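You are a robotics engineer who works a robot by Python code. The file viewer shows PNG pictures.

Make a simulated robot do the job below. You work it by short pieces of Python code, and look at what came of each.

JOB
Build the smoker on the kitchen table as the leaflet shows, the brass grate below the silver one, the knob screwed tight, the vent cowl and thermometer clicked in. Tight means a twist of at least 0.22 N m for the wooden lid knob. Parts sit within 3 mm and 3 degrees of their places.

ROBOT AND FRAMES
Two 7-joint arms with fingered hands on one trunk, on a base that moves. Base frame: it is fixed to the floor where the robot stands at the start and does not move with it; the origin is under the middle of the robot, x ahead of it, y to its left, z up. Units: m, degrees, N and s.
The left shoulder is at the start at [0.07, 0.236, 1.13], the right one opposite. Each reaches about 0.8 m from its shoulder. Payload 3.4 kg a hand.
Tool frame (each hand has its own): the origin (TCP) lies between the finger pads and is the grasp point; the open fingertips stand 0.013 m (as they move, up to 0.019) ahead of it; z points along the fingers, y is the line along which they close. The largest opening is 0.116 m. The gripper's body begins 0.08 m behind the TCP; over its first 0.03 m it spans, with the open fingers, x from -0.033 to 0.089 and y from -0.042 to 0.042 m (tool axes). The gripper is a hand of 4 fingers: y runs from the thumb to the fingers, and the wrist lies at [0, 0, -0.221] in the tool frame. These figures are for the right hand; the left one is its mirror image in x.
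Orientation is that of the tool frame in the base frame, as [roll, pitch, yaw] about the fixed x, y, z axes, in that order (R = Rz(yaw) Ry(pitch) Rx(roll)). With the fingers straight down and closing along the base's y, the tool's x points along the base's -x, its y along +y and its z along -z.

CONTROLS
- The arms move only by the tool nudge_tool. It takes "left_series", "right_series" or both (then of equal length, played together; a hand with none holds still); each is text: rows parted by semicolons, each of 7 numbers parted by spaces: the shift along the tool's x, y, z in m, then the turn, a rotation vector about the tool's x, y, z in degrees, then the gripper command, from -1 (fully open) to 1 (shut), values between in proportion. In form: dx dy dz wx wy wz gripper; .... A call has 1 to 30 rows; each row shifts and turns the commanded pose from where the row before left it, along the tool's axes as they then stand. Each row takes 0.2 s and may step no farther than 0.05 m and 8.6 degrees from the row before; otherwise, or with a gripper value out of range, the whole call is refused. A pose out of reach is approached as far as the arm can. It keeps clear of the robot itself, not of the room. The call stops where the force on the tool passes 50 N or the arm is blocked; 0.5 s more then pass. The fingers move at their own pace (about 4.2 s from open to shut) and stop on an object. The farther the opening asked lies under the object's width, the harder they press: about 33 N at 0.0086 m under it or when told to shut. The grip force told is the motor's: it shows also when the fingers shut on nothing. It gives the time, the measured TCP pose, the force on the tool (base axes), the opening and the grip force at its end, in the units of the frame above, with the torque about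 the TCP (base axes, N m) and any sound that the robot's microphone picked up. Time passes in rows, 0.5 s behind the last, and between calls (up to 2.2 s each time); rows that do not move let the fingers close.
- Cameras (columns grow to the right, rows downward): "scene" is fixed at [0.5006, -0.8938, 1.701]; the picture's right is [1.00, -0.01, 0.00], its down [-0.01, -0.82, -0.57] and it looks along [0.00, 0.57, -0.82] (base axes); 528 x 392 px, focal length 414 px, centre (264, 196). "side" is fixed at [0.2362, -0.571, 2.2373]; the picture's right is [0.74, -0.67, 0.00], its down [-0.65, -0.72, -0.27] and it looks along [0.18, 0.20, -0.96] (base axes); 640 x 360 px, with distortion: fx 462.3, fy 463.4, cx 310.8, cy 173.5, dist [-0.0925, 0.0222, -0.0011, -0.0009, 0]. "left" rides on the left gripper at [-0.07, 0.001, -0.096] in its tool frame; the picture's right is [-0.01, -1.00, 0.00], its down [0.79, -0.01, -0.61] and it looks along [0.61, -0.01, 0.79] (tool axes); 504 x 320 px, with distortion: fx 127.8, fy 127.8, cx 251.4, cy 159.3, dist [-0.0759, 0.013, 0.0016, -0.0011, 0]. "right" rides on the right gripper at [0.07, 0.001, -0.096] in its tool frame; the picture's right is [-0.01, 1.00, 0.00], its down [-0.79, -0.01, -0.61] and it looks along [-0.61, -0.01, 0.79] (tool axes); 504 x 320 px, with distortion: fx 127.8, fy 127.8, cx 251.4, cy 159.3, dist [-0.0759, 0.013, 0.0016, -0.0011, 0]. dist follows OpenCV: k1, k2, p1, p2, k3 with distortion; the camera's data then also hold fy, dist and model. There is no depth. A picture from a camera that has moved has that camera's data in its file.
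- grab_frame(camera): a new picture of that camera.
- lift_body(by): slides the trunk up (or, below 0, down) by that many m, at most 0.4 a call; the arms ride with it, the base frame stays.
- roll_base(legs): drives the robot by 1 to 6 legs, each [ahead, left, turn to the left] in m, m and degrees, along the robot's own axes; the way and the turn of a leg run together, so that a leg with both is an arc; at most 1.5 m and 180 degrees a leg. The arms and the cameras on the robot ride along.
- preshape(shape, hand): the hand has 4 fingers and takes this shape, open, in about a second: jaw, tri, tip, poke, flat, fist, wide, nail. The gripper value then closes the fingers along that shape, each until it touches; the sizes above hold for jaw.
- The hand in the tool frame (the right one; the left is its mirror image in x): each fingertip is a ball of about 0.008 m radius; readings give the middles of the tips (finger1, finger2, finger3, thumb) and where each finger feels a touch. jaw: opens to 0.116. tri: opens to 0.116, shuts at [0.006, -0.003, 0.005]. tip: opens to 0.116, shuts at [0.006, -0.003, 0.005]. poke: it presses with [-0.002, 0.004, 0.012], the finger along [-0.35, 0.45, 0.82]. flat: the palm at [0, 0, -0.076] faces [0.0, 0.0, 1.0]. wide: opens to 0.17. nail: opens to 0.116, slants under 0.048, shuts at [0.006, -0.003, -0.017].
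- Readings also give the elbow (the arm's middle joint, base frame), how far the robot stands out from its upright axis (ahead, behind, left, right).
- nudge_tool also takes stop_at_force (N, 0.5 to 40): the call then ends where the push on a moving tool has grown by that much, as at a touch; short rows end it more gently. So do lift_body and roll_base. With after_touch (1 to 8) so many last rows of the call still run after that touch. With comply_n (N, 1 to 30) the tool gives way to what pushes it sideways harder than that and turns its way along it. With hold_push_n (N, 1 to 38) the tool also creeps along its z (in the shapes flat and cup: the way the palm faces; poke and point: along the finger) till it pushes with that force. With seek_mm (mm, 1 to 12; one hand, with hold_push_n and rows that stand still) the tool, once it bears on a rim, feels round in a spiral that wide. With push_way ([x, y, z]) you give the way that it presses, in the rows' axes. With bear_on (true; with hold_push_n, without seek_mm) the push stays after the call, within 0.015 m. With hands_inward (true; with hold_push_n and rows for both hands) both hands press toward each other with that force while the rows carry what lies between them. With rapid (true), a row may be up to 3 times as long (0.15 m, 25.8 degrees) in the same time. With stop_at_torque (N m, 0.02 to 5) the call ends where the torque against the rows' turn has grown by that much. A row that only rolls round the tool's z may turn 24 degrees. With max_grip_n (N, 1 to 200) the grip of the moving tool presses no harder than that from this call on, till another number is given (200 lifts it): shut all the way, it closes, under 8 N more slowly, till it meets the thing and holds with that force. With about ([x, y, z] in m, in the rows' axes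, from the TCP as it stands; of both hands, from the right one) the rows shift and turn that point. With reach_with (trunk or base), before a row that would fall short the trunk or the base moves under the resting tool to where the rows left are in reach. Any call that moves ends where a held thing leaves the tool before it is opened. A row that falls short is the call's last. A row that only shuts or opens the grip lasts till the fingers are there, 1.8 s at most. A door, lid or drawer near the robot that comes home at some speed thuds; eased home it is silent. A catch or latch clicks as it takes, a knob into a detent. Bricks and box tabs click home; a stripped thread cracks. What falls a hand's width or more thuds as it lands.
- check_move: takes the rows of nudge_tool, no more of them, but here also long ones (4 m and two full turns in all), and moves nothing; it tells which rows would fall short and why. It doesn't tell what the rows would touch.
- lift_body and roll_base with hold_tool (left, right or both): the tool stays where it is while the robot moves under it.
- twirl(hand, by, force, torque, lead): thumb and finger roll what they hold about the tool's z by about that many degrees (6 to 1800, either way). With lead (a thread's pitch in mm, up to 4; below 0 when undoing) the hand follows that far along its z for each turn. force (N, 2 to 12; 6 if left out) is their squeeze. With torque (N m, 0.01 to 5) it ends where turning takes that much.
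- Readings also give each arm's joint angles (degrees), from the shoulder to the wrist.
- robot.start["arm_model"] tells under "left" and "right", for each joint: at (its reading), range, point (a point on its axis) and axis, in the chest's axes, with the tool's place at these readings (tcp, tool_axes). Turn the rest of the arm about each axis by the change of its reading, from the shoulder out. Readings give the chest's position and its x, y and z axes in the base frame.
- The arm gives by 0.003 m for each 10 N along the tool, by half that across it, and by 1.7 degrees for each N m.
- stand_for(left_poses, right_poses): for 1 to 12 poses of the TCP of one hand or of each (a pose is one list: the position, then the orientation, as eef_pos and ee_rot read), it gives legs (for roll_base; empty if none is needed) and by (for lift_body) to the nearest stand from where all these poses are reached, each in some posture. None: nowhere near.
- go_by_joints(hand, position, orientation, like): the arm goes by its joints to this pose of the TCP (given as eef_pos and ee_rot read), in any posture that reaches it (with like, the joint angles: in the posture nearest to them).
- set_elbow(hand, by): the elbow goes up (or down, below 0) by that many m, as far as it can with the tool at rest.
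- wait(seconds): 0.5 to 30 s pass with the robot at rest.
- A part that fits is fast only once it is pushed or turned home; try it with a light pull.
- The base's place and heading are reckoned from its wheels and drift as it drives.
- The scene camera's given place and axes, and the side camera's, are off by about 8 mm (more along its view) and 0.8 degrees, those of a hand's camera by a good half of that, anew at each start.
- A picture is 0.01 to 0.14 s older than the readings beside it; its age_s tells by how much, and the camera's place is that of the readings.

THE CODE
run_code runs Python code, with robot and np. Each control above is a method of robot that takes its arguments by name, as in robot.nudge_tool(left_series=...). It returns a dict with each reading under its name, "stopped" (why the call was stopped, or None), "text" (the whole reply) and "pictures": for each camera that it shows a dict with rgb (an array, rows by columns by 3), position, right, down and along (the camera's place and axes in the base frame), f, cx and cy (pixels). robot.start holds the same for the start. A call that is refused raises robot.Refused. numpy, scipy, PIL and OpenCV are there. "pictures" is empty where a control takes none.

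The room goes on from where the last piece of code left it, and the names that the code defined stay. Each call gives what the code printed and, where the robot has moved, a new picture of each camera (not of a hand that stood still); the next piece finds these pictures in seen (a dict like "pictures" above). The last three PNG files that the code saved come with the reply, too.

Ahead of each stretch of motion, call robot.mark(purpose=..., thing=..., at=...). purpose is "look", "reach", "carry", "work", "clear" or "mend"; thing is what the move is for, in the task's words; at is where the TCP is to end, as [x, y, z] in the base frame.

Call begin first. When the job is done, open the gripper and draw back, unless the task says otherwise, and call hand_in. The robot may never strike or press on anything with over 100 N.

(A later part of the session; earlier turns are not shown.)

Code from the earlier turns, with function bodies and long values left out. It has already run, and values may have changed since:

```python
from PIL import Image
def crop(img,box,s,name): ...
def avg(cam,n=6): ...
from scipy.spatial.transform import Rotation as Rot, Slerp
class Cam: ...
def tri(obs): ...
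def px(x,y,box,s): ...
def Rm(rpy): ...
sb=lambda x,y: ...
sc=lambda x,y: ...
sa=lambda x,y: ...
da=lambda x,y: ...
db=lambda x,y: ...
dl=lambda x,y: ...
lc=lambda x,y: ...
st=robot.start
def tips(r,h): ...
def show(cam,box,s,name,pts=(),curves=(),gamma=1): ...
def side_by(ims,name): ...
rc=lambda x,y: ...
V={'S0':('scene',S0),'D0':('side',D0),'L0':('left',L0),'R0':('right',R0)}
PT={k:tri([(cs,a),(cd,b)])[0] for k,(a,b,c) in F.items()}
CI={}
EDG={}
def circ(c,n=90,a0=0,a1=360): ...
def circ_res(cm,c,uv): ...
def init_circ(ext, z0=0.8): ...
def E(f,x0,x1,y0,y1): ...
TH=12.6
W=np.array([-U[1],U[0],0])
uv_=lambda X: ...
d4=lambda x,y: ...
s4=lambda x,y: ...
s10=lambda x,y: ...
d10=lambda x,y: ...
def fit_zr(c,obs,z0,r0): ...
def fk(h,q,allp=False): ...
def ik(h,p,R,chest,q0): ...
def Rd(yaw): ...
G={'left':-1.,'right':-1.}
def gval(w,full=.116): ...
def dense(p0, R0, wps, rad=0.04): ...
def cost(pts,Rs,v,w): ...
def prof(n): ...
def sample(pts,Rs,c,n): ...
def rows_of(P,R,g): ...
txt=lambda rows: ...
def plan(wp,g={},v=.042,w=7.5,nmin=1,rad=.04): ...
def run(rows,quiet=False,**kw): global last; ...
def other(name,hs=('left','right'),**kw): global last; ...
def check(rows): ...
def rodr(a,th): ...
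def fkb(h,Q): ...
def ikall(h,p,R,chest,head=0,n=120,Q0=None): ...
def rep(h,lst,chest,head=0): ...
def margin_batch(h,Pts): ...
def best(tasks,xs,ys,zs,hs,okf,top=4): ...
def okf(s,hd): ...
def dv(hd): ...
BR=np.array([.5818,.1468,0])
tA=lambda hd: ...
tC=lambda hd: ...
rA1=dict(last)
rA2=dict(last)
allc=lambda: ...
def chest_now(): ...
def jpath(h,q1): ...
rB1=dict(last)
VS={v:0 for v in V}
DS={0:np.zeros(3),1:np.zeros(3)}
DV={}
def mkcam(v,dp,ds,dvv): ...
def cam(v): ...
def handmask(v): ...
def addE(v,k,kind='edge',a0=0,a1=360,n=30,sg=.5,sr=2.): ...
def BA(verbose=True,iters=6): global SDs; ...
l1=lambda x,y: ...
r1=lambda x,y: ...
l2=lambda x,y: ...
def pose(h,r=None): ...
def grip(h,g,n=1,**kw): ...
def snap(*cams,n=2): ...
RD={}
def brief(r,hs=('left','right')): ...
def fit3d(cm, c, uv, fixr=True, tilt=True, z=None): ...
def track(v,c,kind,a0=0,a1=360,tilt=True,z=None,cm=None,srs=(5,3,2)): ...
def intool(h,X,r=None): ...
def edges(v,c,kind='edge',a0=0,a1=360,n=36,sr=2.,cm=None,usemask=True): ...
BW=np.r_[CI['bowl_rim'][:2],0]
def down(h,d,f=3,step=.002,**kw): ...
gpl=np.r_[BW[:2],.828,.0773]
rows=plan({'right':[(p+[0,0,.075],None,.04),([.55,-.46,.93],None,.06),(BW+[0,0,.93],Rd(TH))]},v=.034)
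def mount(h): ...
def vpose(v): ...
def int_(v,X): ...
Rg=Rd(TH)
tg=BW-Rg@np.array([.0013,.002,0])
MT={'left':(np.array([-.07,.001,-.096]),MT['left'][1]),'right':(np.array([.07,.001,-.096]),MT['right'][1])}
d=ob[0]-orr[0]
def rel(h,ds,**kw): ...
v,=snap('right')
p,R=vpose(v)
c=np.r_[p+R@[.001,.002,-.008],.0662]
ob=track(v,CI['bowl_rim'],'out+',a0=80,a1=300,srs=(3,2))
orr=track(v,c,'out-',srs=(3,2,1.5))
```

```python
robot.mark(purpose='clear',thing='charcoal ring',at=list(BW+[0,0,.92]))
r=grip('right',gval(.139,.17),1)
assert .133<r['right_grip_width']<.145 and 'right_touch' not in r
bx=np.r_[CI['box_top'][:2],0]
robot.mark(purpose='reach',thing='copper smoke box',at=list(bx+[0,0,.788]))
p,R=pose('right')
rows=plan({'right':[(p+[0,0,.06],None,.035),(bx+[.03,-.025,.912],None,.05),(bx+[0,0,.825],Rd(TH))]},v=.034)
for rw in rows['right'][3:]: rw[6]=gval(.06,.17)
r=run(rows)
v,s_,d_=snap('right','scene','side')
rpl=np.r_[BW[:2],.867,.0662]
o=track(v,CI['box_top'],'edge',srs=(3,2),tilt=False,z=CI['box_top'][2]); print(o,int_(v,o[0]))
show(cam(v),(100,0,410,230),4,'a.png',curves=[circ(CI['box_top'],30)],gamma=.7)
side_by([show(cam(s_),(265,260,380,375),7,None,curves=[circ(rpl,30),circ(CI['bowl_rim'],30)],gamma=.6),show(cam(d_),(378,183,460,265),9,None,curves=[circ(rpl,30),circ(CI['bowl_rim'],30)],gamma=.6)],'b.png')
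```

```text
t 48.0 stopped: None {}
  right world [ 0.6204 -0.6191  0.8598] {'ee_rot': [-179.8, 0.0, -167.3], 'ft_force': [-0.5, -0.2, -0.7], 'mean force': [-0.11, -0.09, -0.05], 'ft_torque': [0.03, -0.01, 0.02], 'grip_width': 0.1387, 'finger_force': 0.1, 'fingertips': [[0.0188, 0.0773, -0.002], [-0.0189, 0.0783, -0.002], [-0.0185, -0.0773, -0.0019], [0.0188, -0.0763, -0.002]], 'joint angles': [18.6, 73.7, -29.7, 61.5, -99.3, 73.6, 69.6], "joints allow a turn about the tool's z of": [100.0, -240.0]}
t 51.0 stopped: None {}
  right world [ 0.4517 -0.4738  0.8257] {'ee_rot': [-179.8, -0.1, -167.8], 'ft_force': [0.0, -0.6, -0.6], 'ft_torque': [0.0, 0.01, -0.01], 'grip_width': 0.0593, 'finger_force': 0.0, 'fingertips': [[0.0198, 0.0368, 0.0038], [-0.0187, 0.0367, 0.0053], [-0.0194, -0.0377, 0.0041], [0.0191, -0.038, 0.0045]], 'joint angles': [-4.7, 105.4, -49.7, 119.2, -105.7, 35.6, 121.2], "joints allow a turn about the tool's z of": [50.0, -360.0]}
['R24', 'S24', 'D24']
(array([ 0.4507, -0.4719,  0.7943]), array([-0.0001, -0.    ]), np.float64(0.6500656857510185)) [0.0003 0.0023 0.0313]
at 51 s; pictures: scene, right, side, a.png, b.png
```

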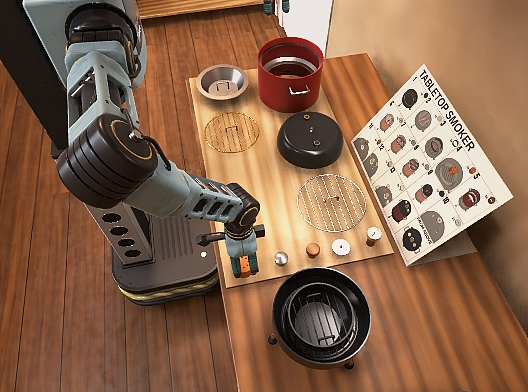

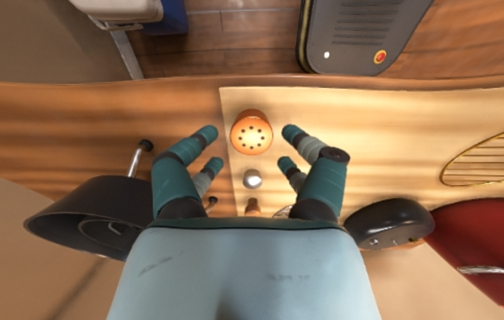

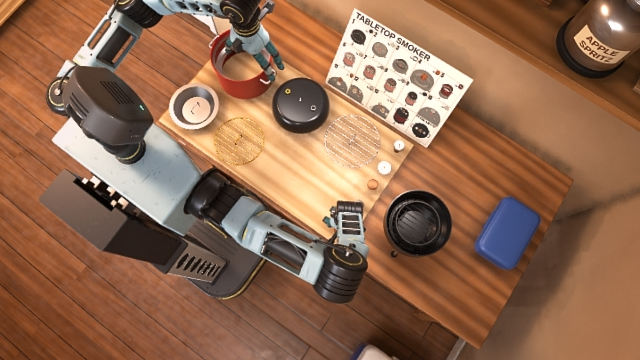

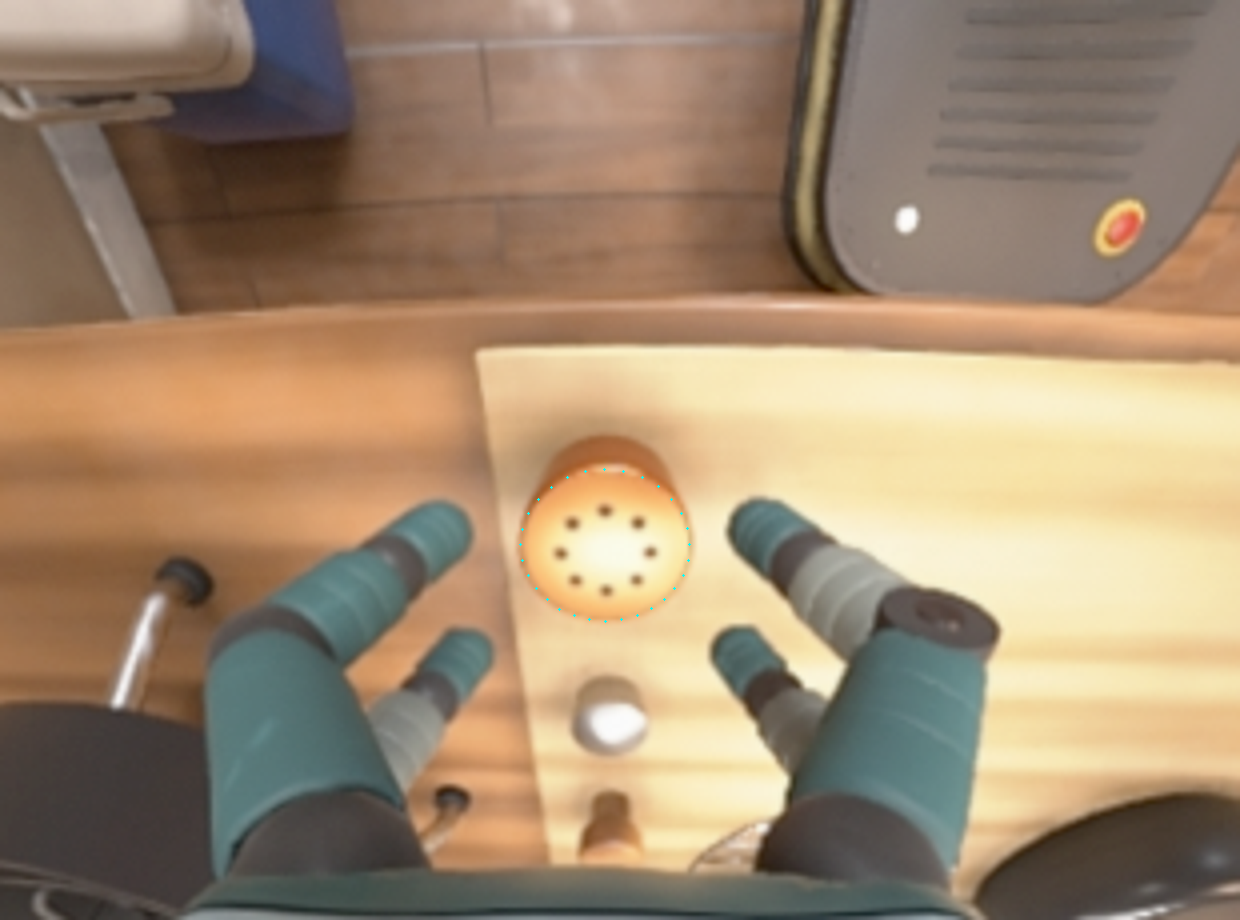

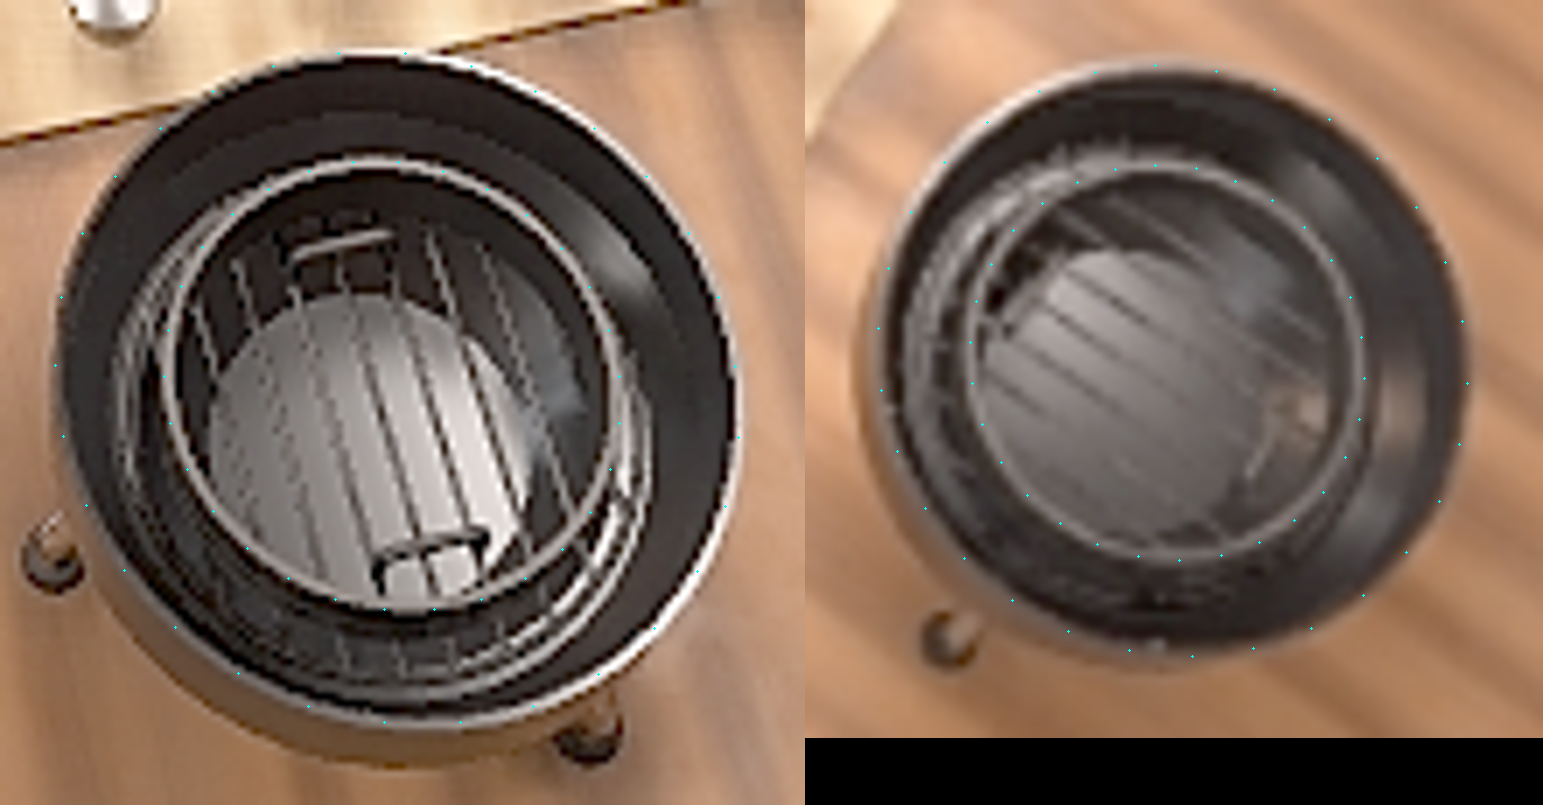

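```python
p,R=pose('right'); d=R@np.array([-.0005,.0012,.0365])
r=run(plan({'right':[(p+d,Rd(TH))]},{'right':gval(.05,.17)},v=.014))
assert not r['stopped']
r=grip('right',1.,2,max_grip_n=12)
v,=snap('right'); o=track(v,CI['box_top'],'edge',srs=(4,2),tilt=False,z=CI['box_top'][2]); print(o,int_(v,o[0]))
show(cam(v),(170,80,330,230),6,'a.png',curves=[circ(np.r_[o[0],.025],30)],gamma=.7)
if all(t is not None for t in r.get('right_touch',[None])) and r['right_finger_force']>8:
    robot.mark(purpose='carry',thing='copper smoke box',at=list(BW+[0,0,.86]))
    p,R=pose('right'); tg=BW-Rd(TH)@np.array([.001,.001,0])
    rows=plan({'right':[(p+[0,0,.14],None,.07),(tg+[0,0,.93],Rd(TH),.035),(tg+[0,0,.872],None)]},v=.032); check(rows)
    r=run(rows)
    v,=snap('right'); show(cam(v),(100,0,410,230),4,'b.png',curves=[circ(rpl),circ(CI['bowl_rim'])],gamma=.6)
```

```text
t 52.4 stopped: None {}
  right world [ 0.4507 -0.4712  0.7893] {'ee_rot': [179.9, 0.0, -167.4], 'ft_force': [1.0, 0.2, -0.2], 'ft_torque': [0.01, 0.02, -0.01], 'grip_width': 0.0501, 'finger_force': 0.0, 'fingertips': [[0.0188, 0.0332, 0.0038], [-0.0194, 0.0337, 0.0042], [-0.0189, -0.0325, 0.0043], [0.0191, -0.0334, 0.0051]], 'joint angles': [-6.2, 97.1, -49.1, 113.7, -111.2, 37.2, 121.5], "joints allow a turn about the tool's z of": [50.0, -360.0]}
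t 53.7 stopped: None {}
  right world [ 0.4506 -0.471   0.7891] {'ee_rot': [179.9, -0.1, -167.4], 'ft_force': [-0.4, 0.0, 0.3], 'mean force': [0.14, -0.01, 0.27], 'ft_torque': [0.03, 0.05, -0.03], 'grip_width': 0.0347, 'finger_force': 12.0, 'fingertips': [[0.0189, 0.0248, 0.0037], [-0.0192, 0.0257, 0.0042], [-0.0189, -0.024, 0.0051], [0.0186, -0.0241, 0.0045]], 'touch': [[0.0151, 0.0212, 0.0042], [-0.0163, 0.0206, 0.0037], [-0.015, -0.0205, 0.0041], [0.0157, -0.0198, 0.0039]], 'joint angles': [-6.2, 97.0, -49.1, 113.7, -111.2, 37.2, 121.5], "joints allow a turn about the tool's z of": [50.0, -360.0]}
['R25']
(array([ 0.4519, -0.4717,  0.7943]), array([-0.,  0.]), np.float64(0.13156343610100027)) [-0.      0.001  -0.0048]
15 rows: every row is in reach
right fingertips at the last pose, as now bent (base frame): [[0.595, -0.602, 0.868], [0.632, -0.594, 0.868], [0.643, -0.642, 0.868], [0.606, -0.65, 0.868]]
t 57.5 stopped: None {}
  right world [ 0.62   -0.6217  0.872 ] {'ee_rot': [-179.9, 0.0, -167.1], 'ft_force': [0.2, 0.5, -0.6], 'ft_torque': [0.02, 0.02, -0.02], 'grip_width': 0.0345, 'finger_force': 11.9, 'fingertips': [[0.0189, 0.0248, 0.0037], [-0.0192, 0.0257, 0.0042], [-0.0196, -0.0257, 0.0039], [0.0186, -0.0241, 0.0045]], 'touch': [[0.0153, 0.0211, 0.004], [-0.0157, 0.0205, 0.0033], [-0.0149, -0.0215, 0.005], [0.0163, -0.0209, 0.0036]], 'joint angles': [14.8, 73.6, -22.6, 63.0, -101.4, 76.4, 69.5], "joints allow a turn about the tool's z of": [100.0, -240.0]}
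['R26']
at 57 s; pictures: scene, right, side, a.png, b.png
```

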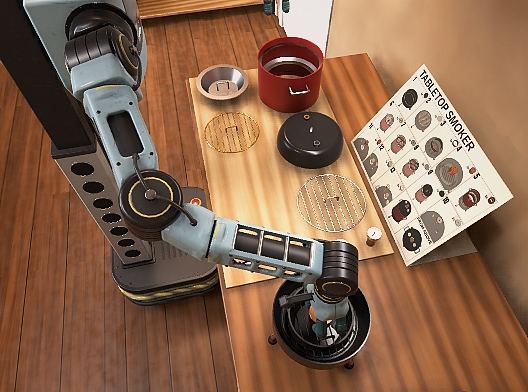

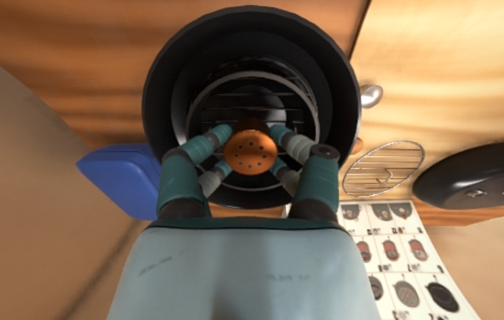

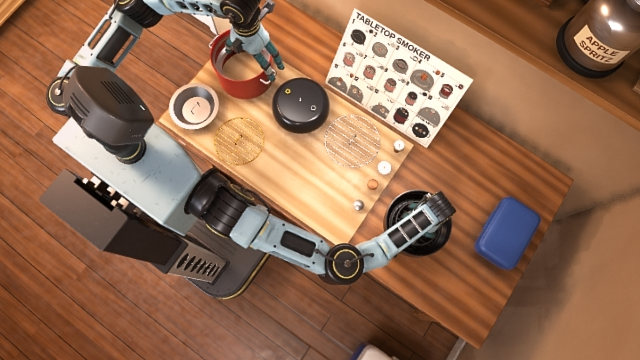

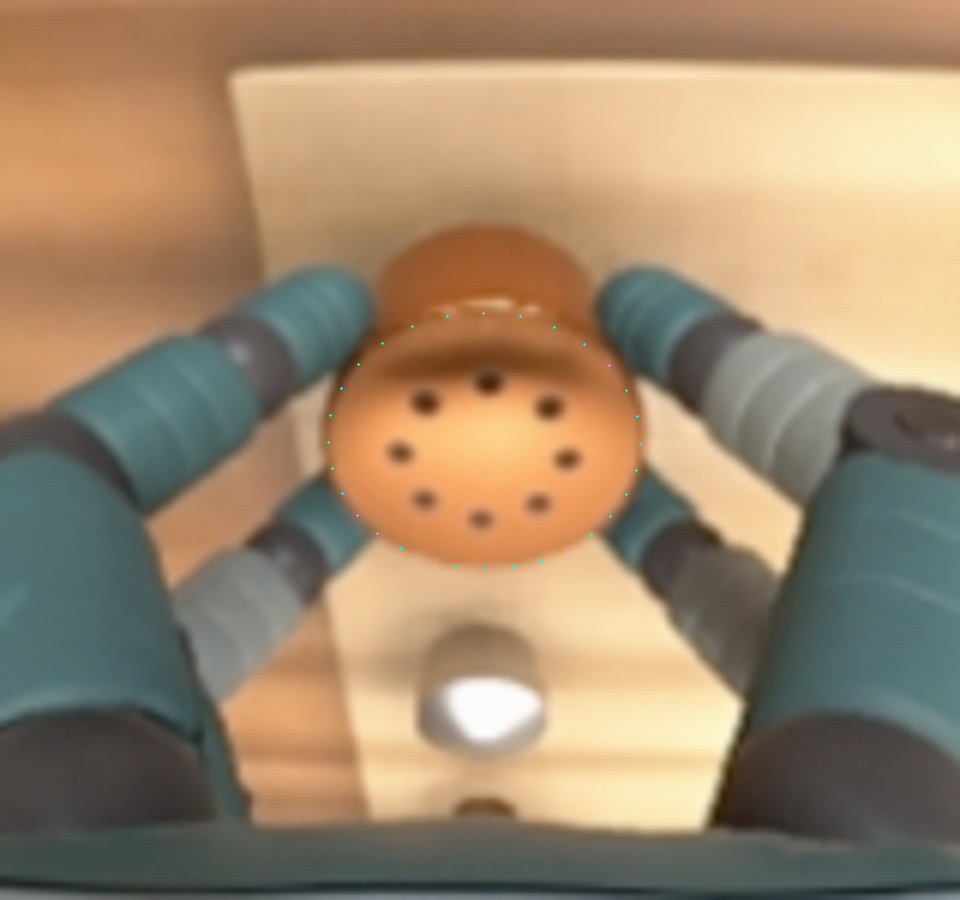

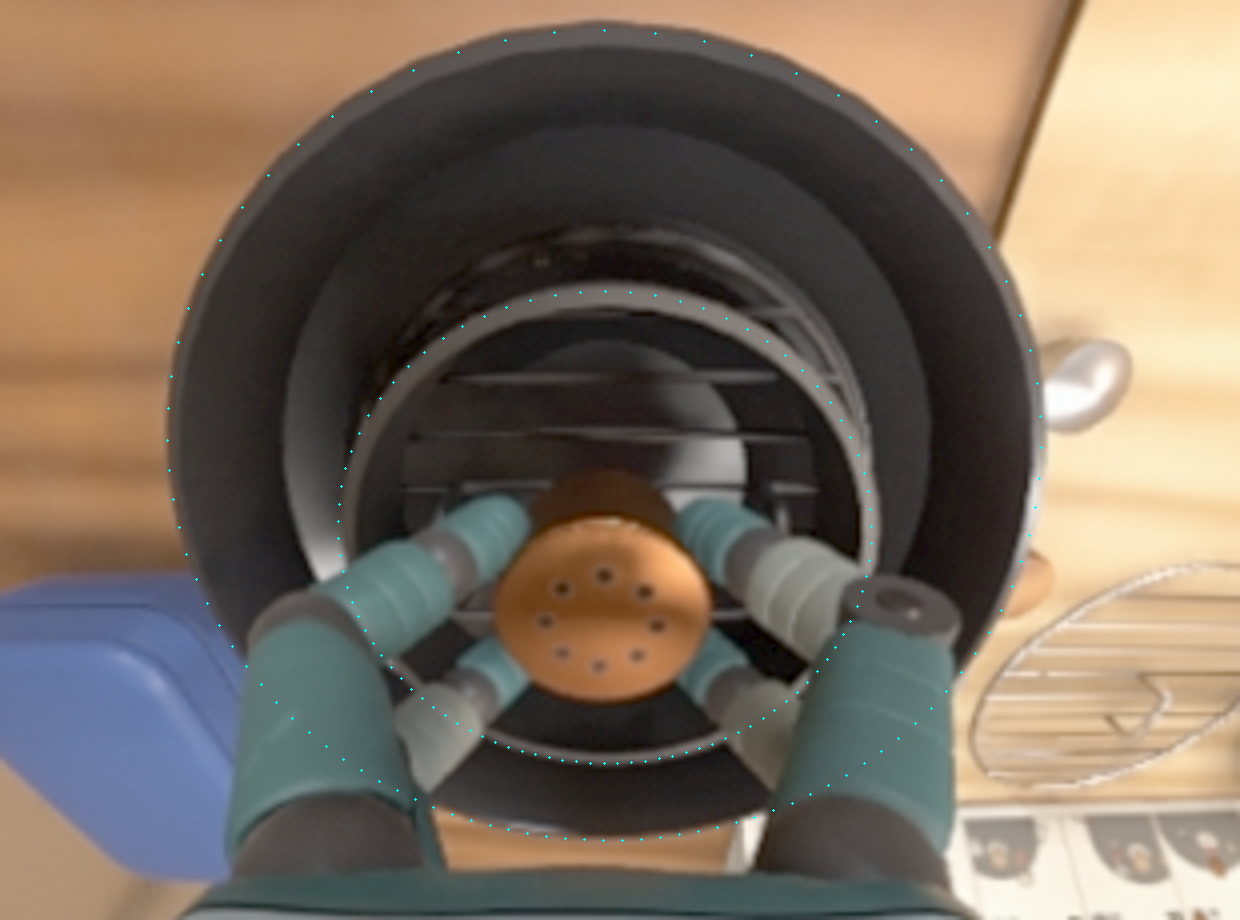

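```python
cm=cam(v); p,R=vpose(v); q4=lambda x,y:px(x,y,(100,0),4)
holes=[(604,575),(645,592),(656,625),(638,656),(599,666),(562,653),(546,621),(562,588)]
bc_=cm.onz(np.array([q4(*h) for h in holes]),p[2]+.005).mean(0)
ob=track(v,CI['bowl_rim'],'out+',a0=80,a1=300,srs=(3,2)); orr=track(v,rpl,'out-',srs=(3,2,1.5)); print(bc_,int_(v,bc_),ob,orr)
d=ob[0]-bc_; d[2]=0; print(d); assert np.linalg.norm(d)<.004
r=rel('right',[d/2-[0,0,.004]]*2+[[0,0,-.002]]*5,stop_at_force=3.5)
v,=snap('right'); cm=cam(v); p,R=vpose(v)
ob=track(v,CI['bowl_rim'],'out+',a0=80,a1=300,srs=(3,2)); orr=track(v,rpl,'out-',srs=(3,2,1.5))
obx=track(v,np.r_[p[:2],orr[0][2]-.001,.025],'edge',srs=(4,2),tilt=False,z=orr[0][2]-.001); print(ob,orr,obx,cm.onz(np.array([q4(*h) for h in holes]),orr[0][2]-.001).mean(0))
show(cm,(100,0,410,230),4,'a.png',curves=[circ(np.r_[orr[0],.0662]),circ(np.r_[ob[0],.0982]),circ(np.r_[obx[0],.025],30)],gamma=.6)
```

```text
[ 0.6196 -0.6201  0.877 ] [ 0.0004  0.0007 -0.005 ] (array([ 0.6174, -0.6192,  0.8762]), array([0.3337, 0.3057]), np.float64(0.05306060540521962)) (array([ 0.6169, -0.6187,  0.8674]), array([-0.6869,  0.2027]), np.float64(0.10534654948073097))
[-0.0023  0.0008  0.    ]
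t 59.4 stopped: stopped in row 7 (right hand): the force on the tool changed by as much as was asked; the commanded pose now lies on the row's line, as far along as the tool got {'stopped in row 7 (right hand)': "the force on the tool changed by as much as was asked; the commanded pose now lies on the row's line, as far along as the tool got"}
  right world [ 0.6175 -0.6195  0.859 ] {'ee_rot': [-179.9, 0.1, -167.1], 'ft_force': [1.1, -0.6, 1.0], 'ft_torque': [-0.01, 0.0, -0.01], 'grip_width': 0.0351, 'finger_force': 11.8, 'fingertips': [[0.0189, 0.0248, 0.0037], [-0.0192, 0.0257, 0.0042], [-0.0196, -0.0257, 0.0039], [0.0194, -0.0249, 0.0042]], 'touch': [[0.0151, 0.021, 0.0038], [-0.0159, 0.0199, 0.0045], [-0.0143, -0.0212, 0.0048], [0.016, -0.0195, 0.0034]], 'joint angles': [14.6, 72.3, -23.2, 62.0, -102.0, 75.0, 69.1], "joints allow a turn about the tool's z of": [100.0, -240.0]}
['R27']
(array([ 0.6173, -0.6201,  0.8766]), array([0.0312, 0.2662]), np.float64(0.06441277797947231)) (array([ 0.617 , -0.6199,  0.8678]), array([-0.1675, -0.2285]), np.float64(0.06721595016941778)) (array([ 0.6159, -0.6206,  0.8668]), array([-0.0001, -0.    ]), np.float64(0.33271163717222063)) [ 0.6164 -0.6205  0.8668]
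at 59 s; pictures: scene, right, side, a.png
```

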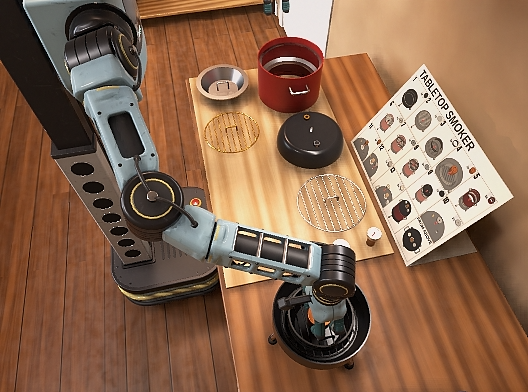

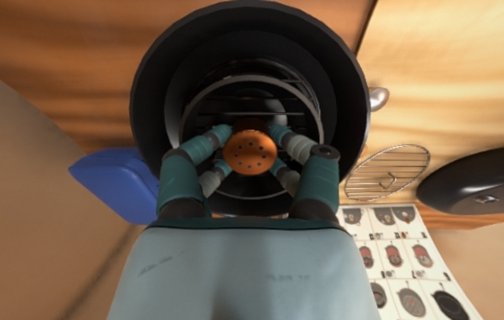

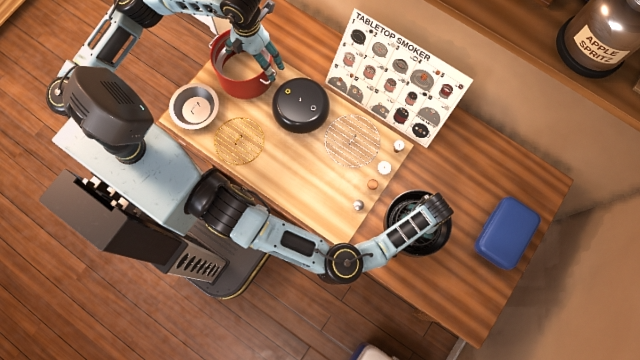

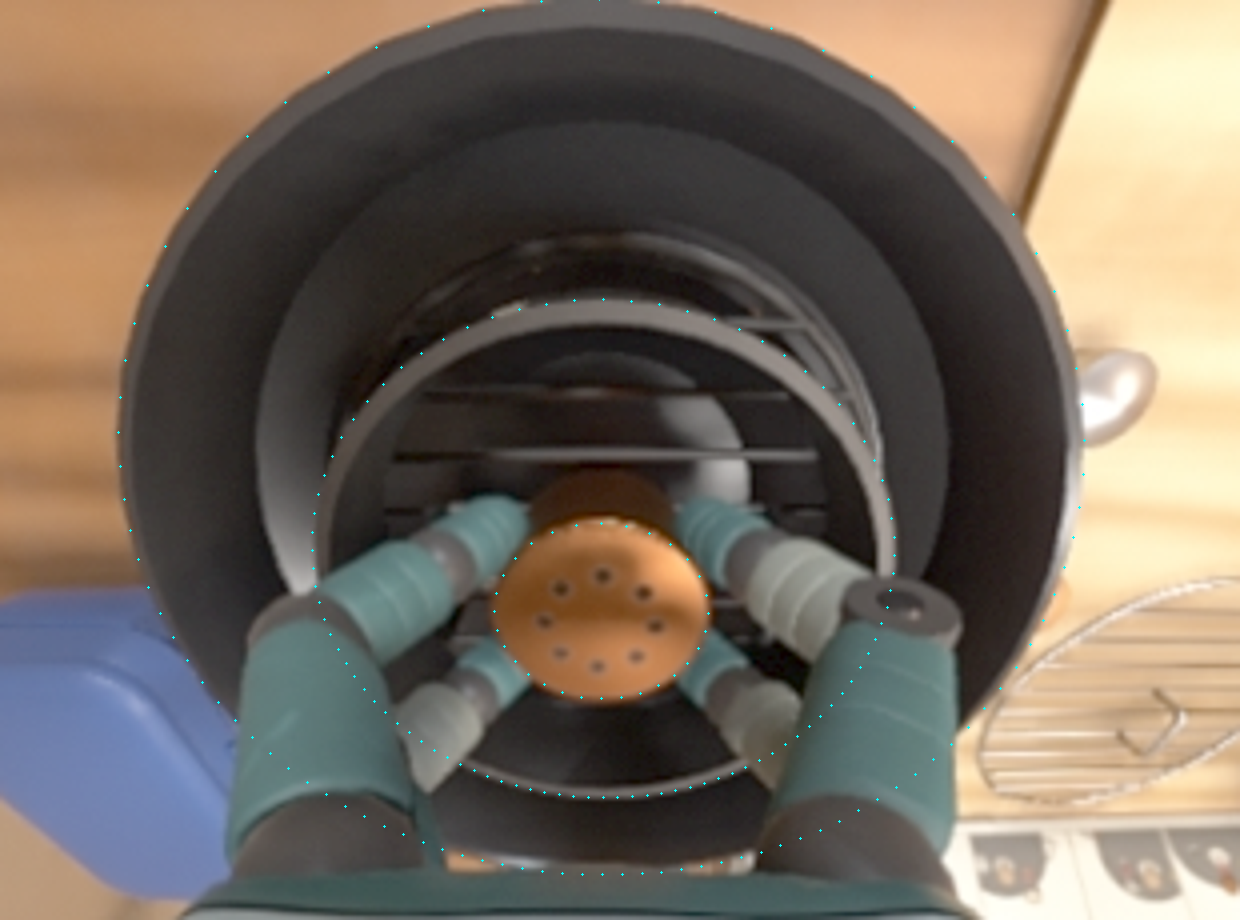

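```python
robot.mark(purpose='clear',thing='copper smoke box',at=list(BW+[0,0,.93]))
r=grip('right',gval(.046,.17),1)
p,R=pose('right'); pl,Rl=pose('left')
wpB={'right':[(p+[0,0,.085],None,.055),([.60,-.25,.96],None,.1),(BR-W*.095+[0,0,.945],Rd(TH))],'left':[(BR+W*.085+[0,0,1.08],None,.12),(BR+W*.095+[0,0,.945],Rd(TH))]}
rows=plan(wpB,{'left':gval(.022)})
for rw in rows['right'][4:]: rw[6]=gval(.022,.17)
check(rows)
```

```text
t 61.1 stopped: None {}
  right world [ 0.6171 -0.6189  0.8595] {'ee_rot': [-179.9, 0.0, -167.1], 'ft_force': [-0.9, 0.3, 0.2], 'mean force': [0.2, -0.2, 0.37], 'ft_torque': [-0.02, -0.04, -0.02], 'grip_width': 0.0458, 'finger_force': 0.1, 'fingertips': [[0.0186, 0.03, 0.0041], [-0.0196, 0.0296, 0.0046], [-0.0179, -0.0304, 0.0033], [0.0186, -0.0314, 0.0038]], 'joint angles': [14.2, 72.6, -23.1, 62.4, -101.7, 74.9, 69.4], "joints allow a turn about the tool's z of": [100.0, -240.0]}
20 rows: every row is in reach
left fingertips at the last pose, as now bent (base frame): [[0.566, 0.307, 0.942], [0.529, 0.299, 0.941], [0.558, 0.17, 0.942], [0.595, 0.178, 0.942]]
right fingertips at the last pose, as now bent (base frame): [[0.579, 0.076, 0.942], [0.617, 0.085, 0.942], [0.629, 0.026, 0.942], [0.593, 0.017, 0.942]]
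at 61 s; pictures: scene, right, side
```

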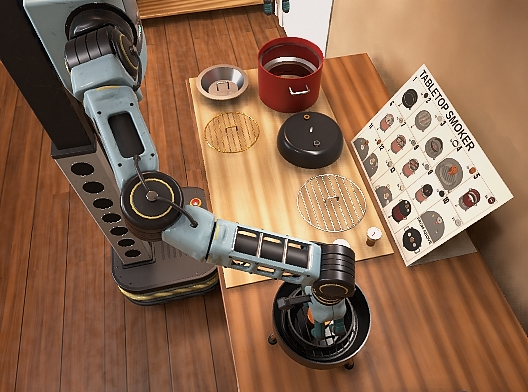

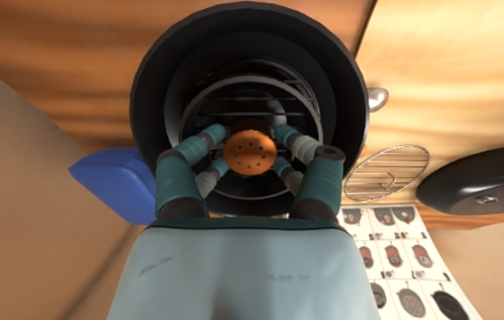

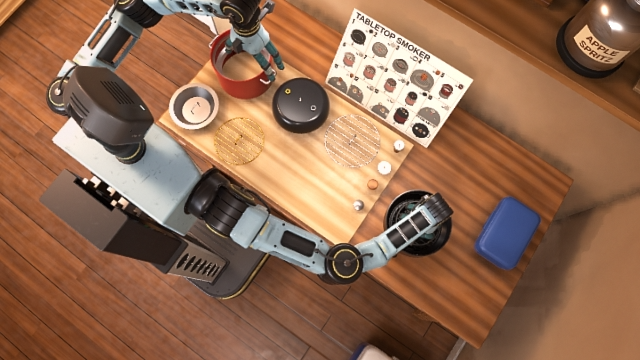

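```python
robot.mark(purpose='reach',thing='red barrel',at=list(BR-W*.095+[0,0,.905]))
r=run(rows)
vr,vl,s_,d_=snap('right','left','scene','side')
side_by([show(cam(vr),(100,0,504,230),2,None,curves=[circ(CI['barrel_top'])],gamma=.7),show(cam(vl),(100,0,504,230),2,None,curves=[circ(CI['barrel_top'])],gamma=.7)],'a.png')
bpl=np.r_[BW[:2],.866,.025]
side_by([show(cam(s_),(265,260,380,375),7,None,curves=[circ(rpl,30),circ(bpl,20),circ(CI['bowl_rim'],30)],gamma=.6),show(cam(d_),(378,183,460,265),9,None,curves=[circ(rpl,30),circ(bpl,20),circ(CI['bowl_rim'],30)],gamma=.6)],'b.png')
```

```text
t 66.6 stopped: None {}
  right world [0.6047 0.0542 0.9479] {'ee_rot': [-179.9, 0.2, -167.7], 'ft_force': [0.8, 0.4, 0.9], 'ft_torque': [0.01, -0.02, 0.02], 'grip_width': 0.0214, 'finger_force': 0.0, 'fingertips': [[0.0186, 0.0186, 0.0048], [-0.0188, 0.0189, 0.0047], [-0.0187, -0.0192, 0.0037], [0.0183, -0.0191, 0.0049]], 'joint angles': [63.8, -3.0, -63.2, 60.1, -127.2, 98.4, 144.3], "joints allow a turn about the tool's z of": [30.0, -320.0]}
  left world [0.5611 0.24   0.945 ] {'ee_rot': [-180.0, -0.1, -167.3], 'ft_force': [0.7, 0.5, -0.5], 'ft_torque': [-0.03, 0.01, 0.0], 'grip_width': 0.0212, 'finger_force': 0.0, 'fingertips': [[-0.0187, 0.0197, 0.0058], [0.0187, 0.0188, 0.0046], [0.019, -0.019, 0.0059], [-0.0187, -0.0185, 0.0052]], 'joint angles': [85.3, 45.4, -97.6, 88.8, -93.2, 79.0, -46.1], "joints allow a turn about the tool's z of": [120.0, -220.0]}
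['R28', 'L28', 'S28', 'D28']
at 67 s; pictures: scene, right, left, side, a.png, b.png
```

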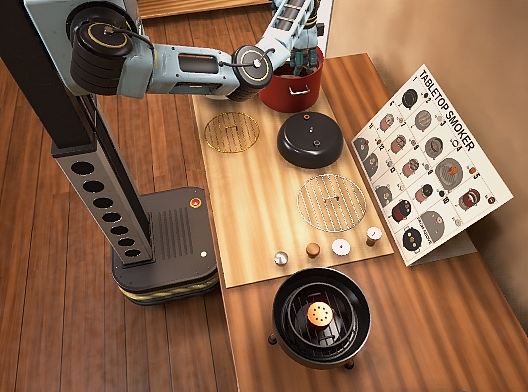

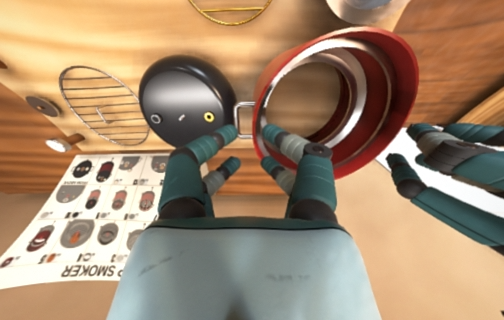

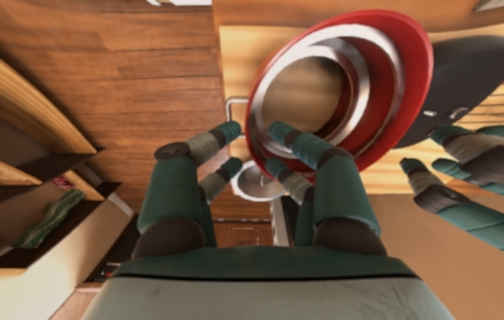

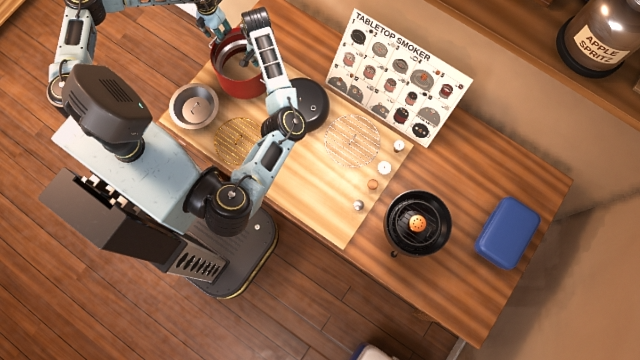

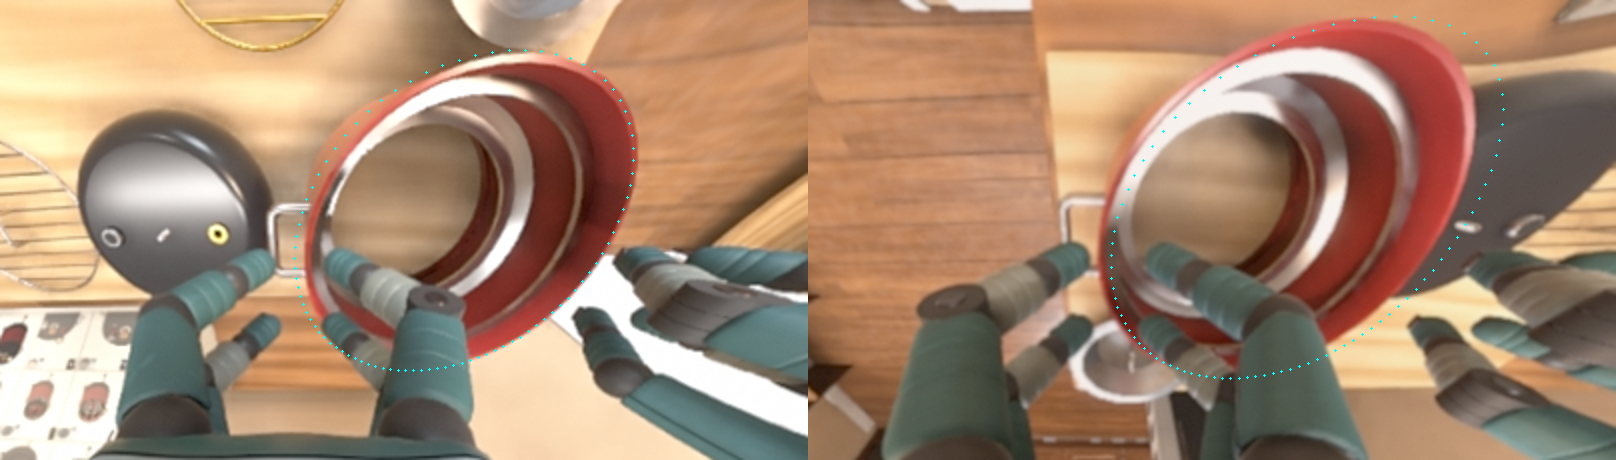

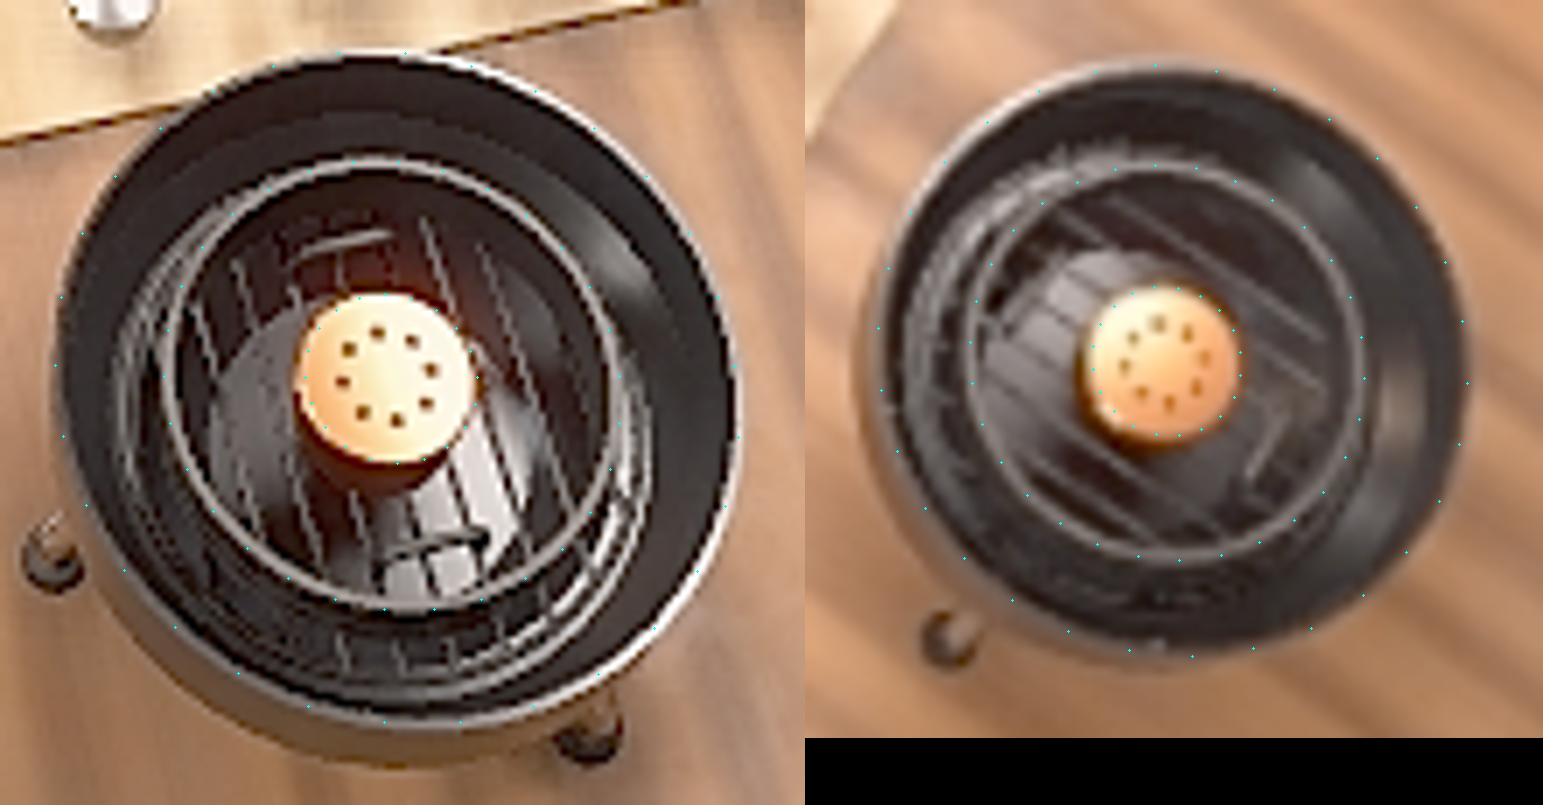

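```python
def rededge(v,c,a0=0,a1=360,n=40,sr=3):
    cm=cam(v); im=cm.rgb.astype(float); red=np.clip((im[...,0]+10)/(im[...,1]+10),1,3)*80
    cm.rgb=np.dstack([red]*3); return edges(v,c,'out-',a0,a1,n,sr,cm)
CI['barrel_top']=np.array([.581,.150,.9035,.0982])
for it,sr in enumerate([5,2.5]):
    for vv,a0,a1 in [('R28',20,180),('L28',180,375),('L1',60,200),('L2',60,200),('S0',20,160),('D0',-20,100),('R1',-20,120)]:
        e=rededge(vv,CI['barrel_top'],a0,a1,24,sr if vv[0] in'LR' else 2); EDG[vv,'barrel_top']=(e,.6)
    BA(it==1,4); print(CI['barrel_top'],SDs['c','barrel_top'])
side_by([show(cam(vr),(220,10,440,200),4,None,curves=[circ(CI['barrel_top'])],gamma=.7),show(cam(vl),(220,0,440,200),4,None,curves=[circ(CI['barrel_top'])],gamma=.7)],'a.png')
show(cam(vr),(0,40,250,170),7,'b.png',pts=[PT['brass_sock'],PT['vent_sock']],gamma=.7)
Image.fromarray(V[vr][1]['rgb']).crop((0,150,170,295)).rotate(180).resize((1360,1160),Image.LANCZOS).save('c.png')
```

```text
[0.5807 0.1516 0.9038 0.0974] [0.0008 0.0009 0.0008 0.0004]
('dp', 'scene') [ 0.0068  0.0001 -0.0005  0.0071  0.0087  0.0058] [0.0016 0.0013 0.0014 0.0013 0.0016 0.0015]
('dp', 'side') [-0.0017  0.      0.0062  0.0022  0.0007 -0.0056] [0.0027 0.0029 0.0015 0.0021 0.002  0.0015]
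('dp', 'left') [-0.0026  0.0034  0.0071  0.0104  0.0013  0.004 ] [0.0006 0.0005 0.0006 0.0017 0.0016 0.0014]
('dp', 'right') [ 0.0022  0.0035 -0.0076  0.0032  0.0038  0.0012] [0.0005 0.0005 0.0006 0.0013 0.0011 0.0012]
('ds', 0) [-0. -0. -0.] [0. 0. 0.]
('ds', 1) [-0.001   0.0015  0.0009] [0.0006 0.0008 0.0013]
dv {'L0': [-0.1, -0.1, -0.4, 0.8, -0.0, -0.7], 'L1': [-0.4, -0.4, 0.1, -0.7, 0.7, 0.6], 'L2': [0.4, -0.1, 0.7, -0.5, -0.8, 0.7], 'L28': [-0.6, 0.1, -0.2, 0.1, 0.6, -0.3], 'R0': [-0.4, 0.1, 0.5, 0.5, -0.2, 0.5], 'R1': [0.2, 0.1, 0.2, -0.1, -1.2, 0.0], 'R17': [0.0, -0.2, 0.0, -0.3, 0.3, 1.0], 'R2': [-0.6, 0.6, 0.3, 1.7, 1.0, 0.6], 'R28': [0.6, -0.5, -0.7, -0.7, -0.5, -0.4], 'R3': [0.5, 0.5, -0.5, -1.0, 0.3, -1.8]}
 bad ('R3', ('c', 'gbrass'), 2) 0.6
 bad ('R3', ('c', 'gsilver'), 3) 0.61
 bad ('L0', ('p', 'board_nr'), 125) 0.65
 bad ('L0', ('p', 'box'), 129) 0.87
 bad ('L0', None, 135) 1.47
[0.5807 0.1515 0.9039 0.0974] [0.0008 0.0009 0.0008 0.0004]
at 67 s; pictures: a.png, b.png, c.png
```

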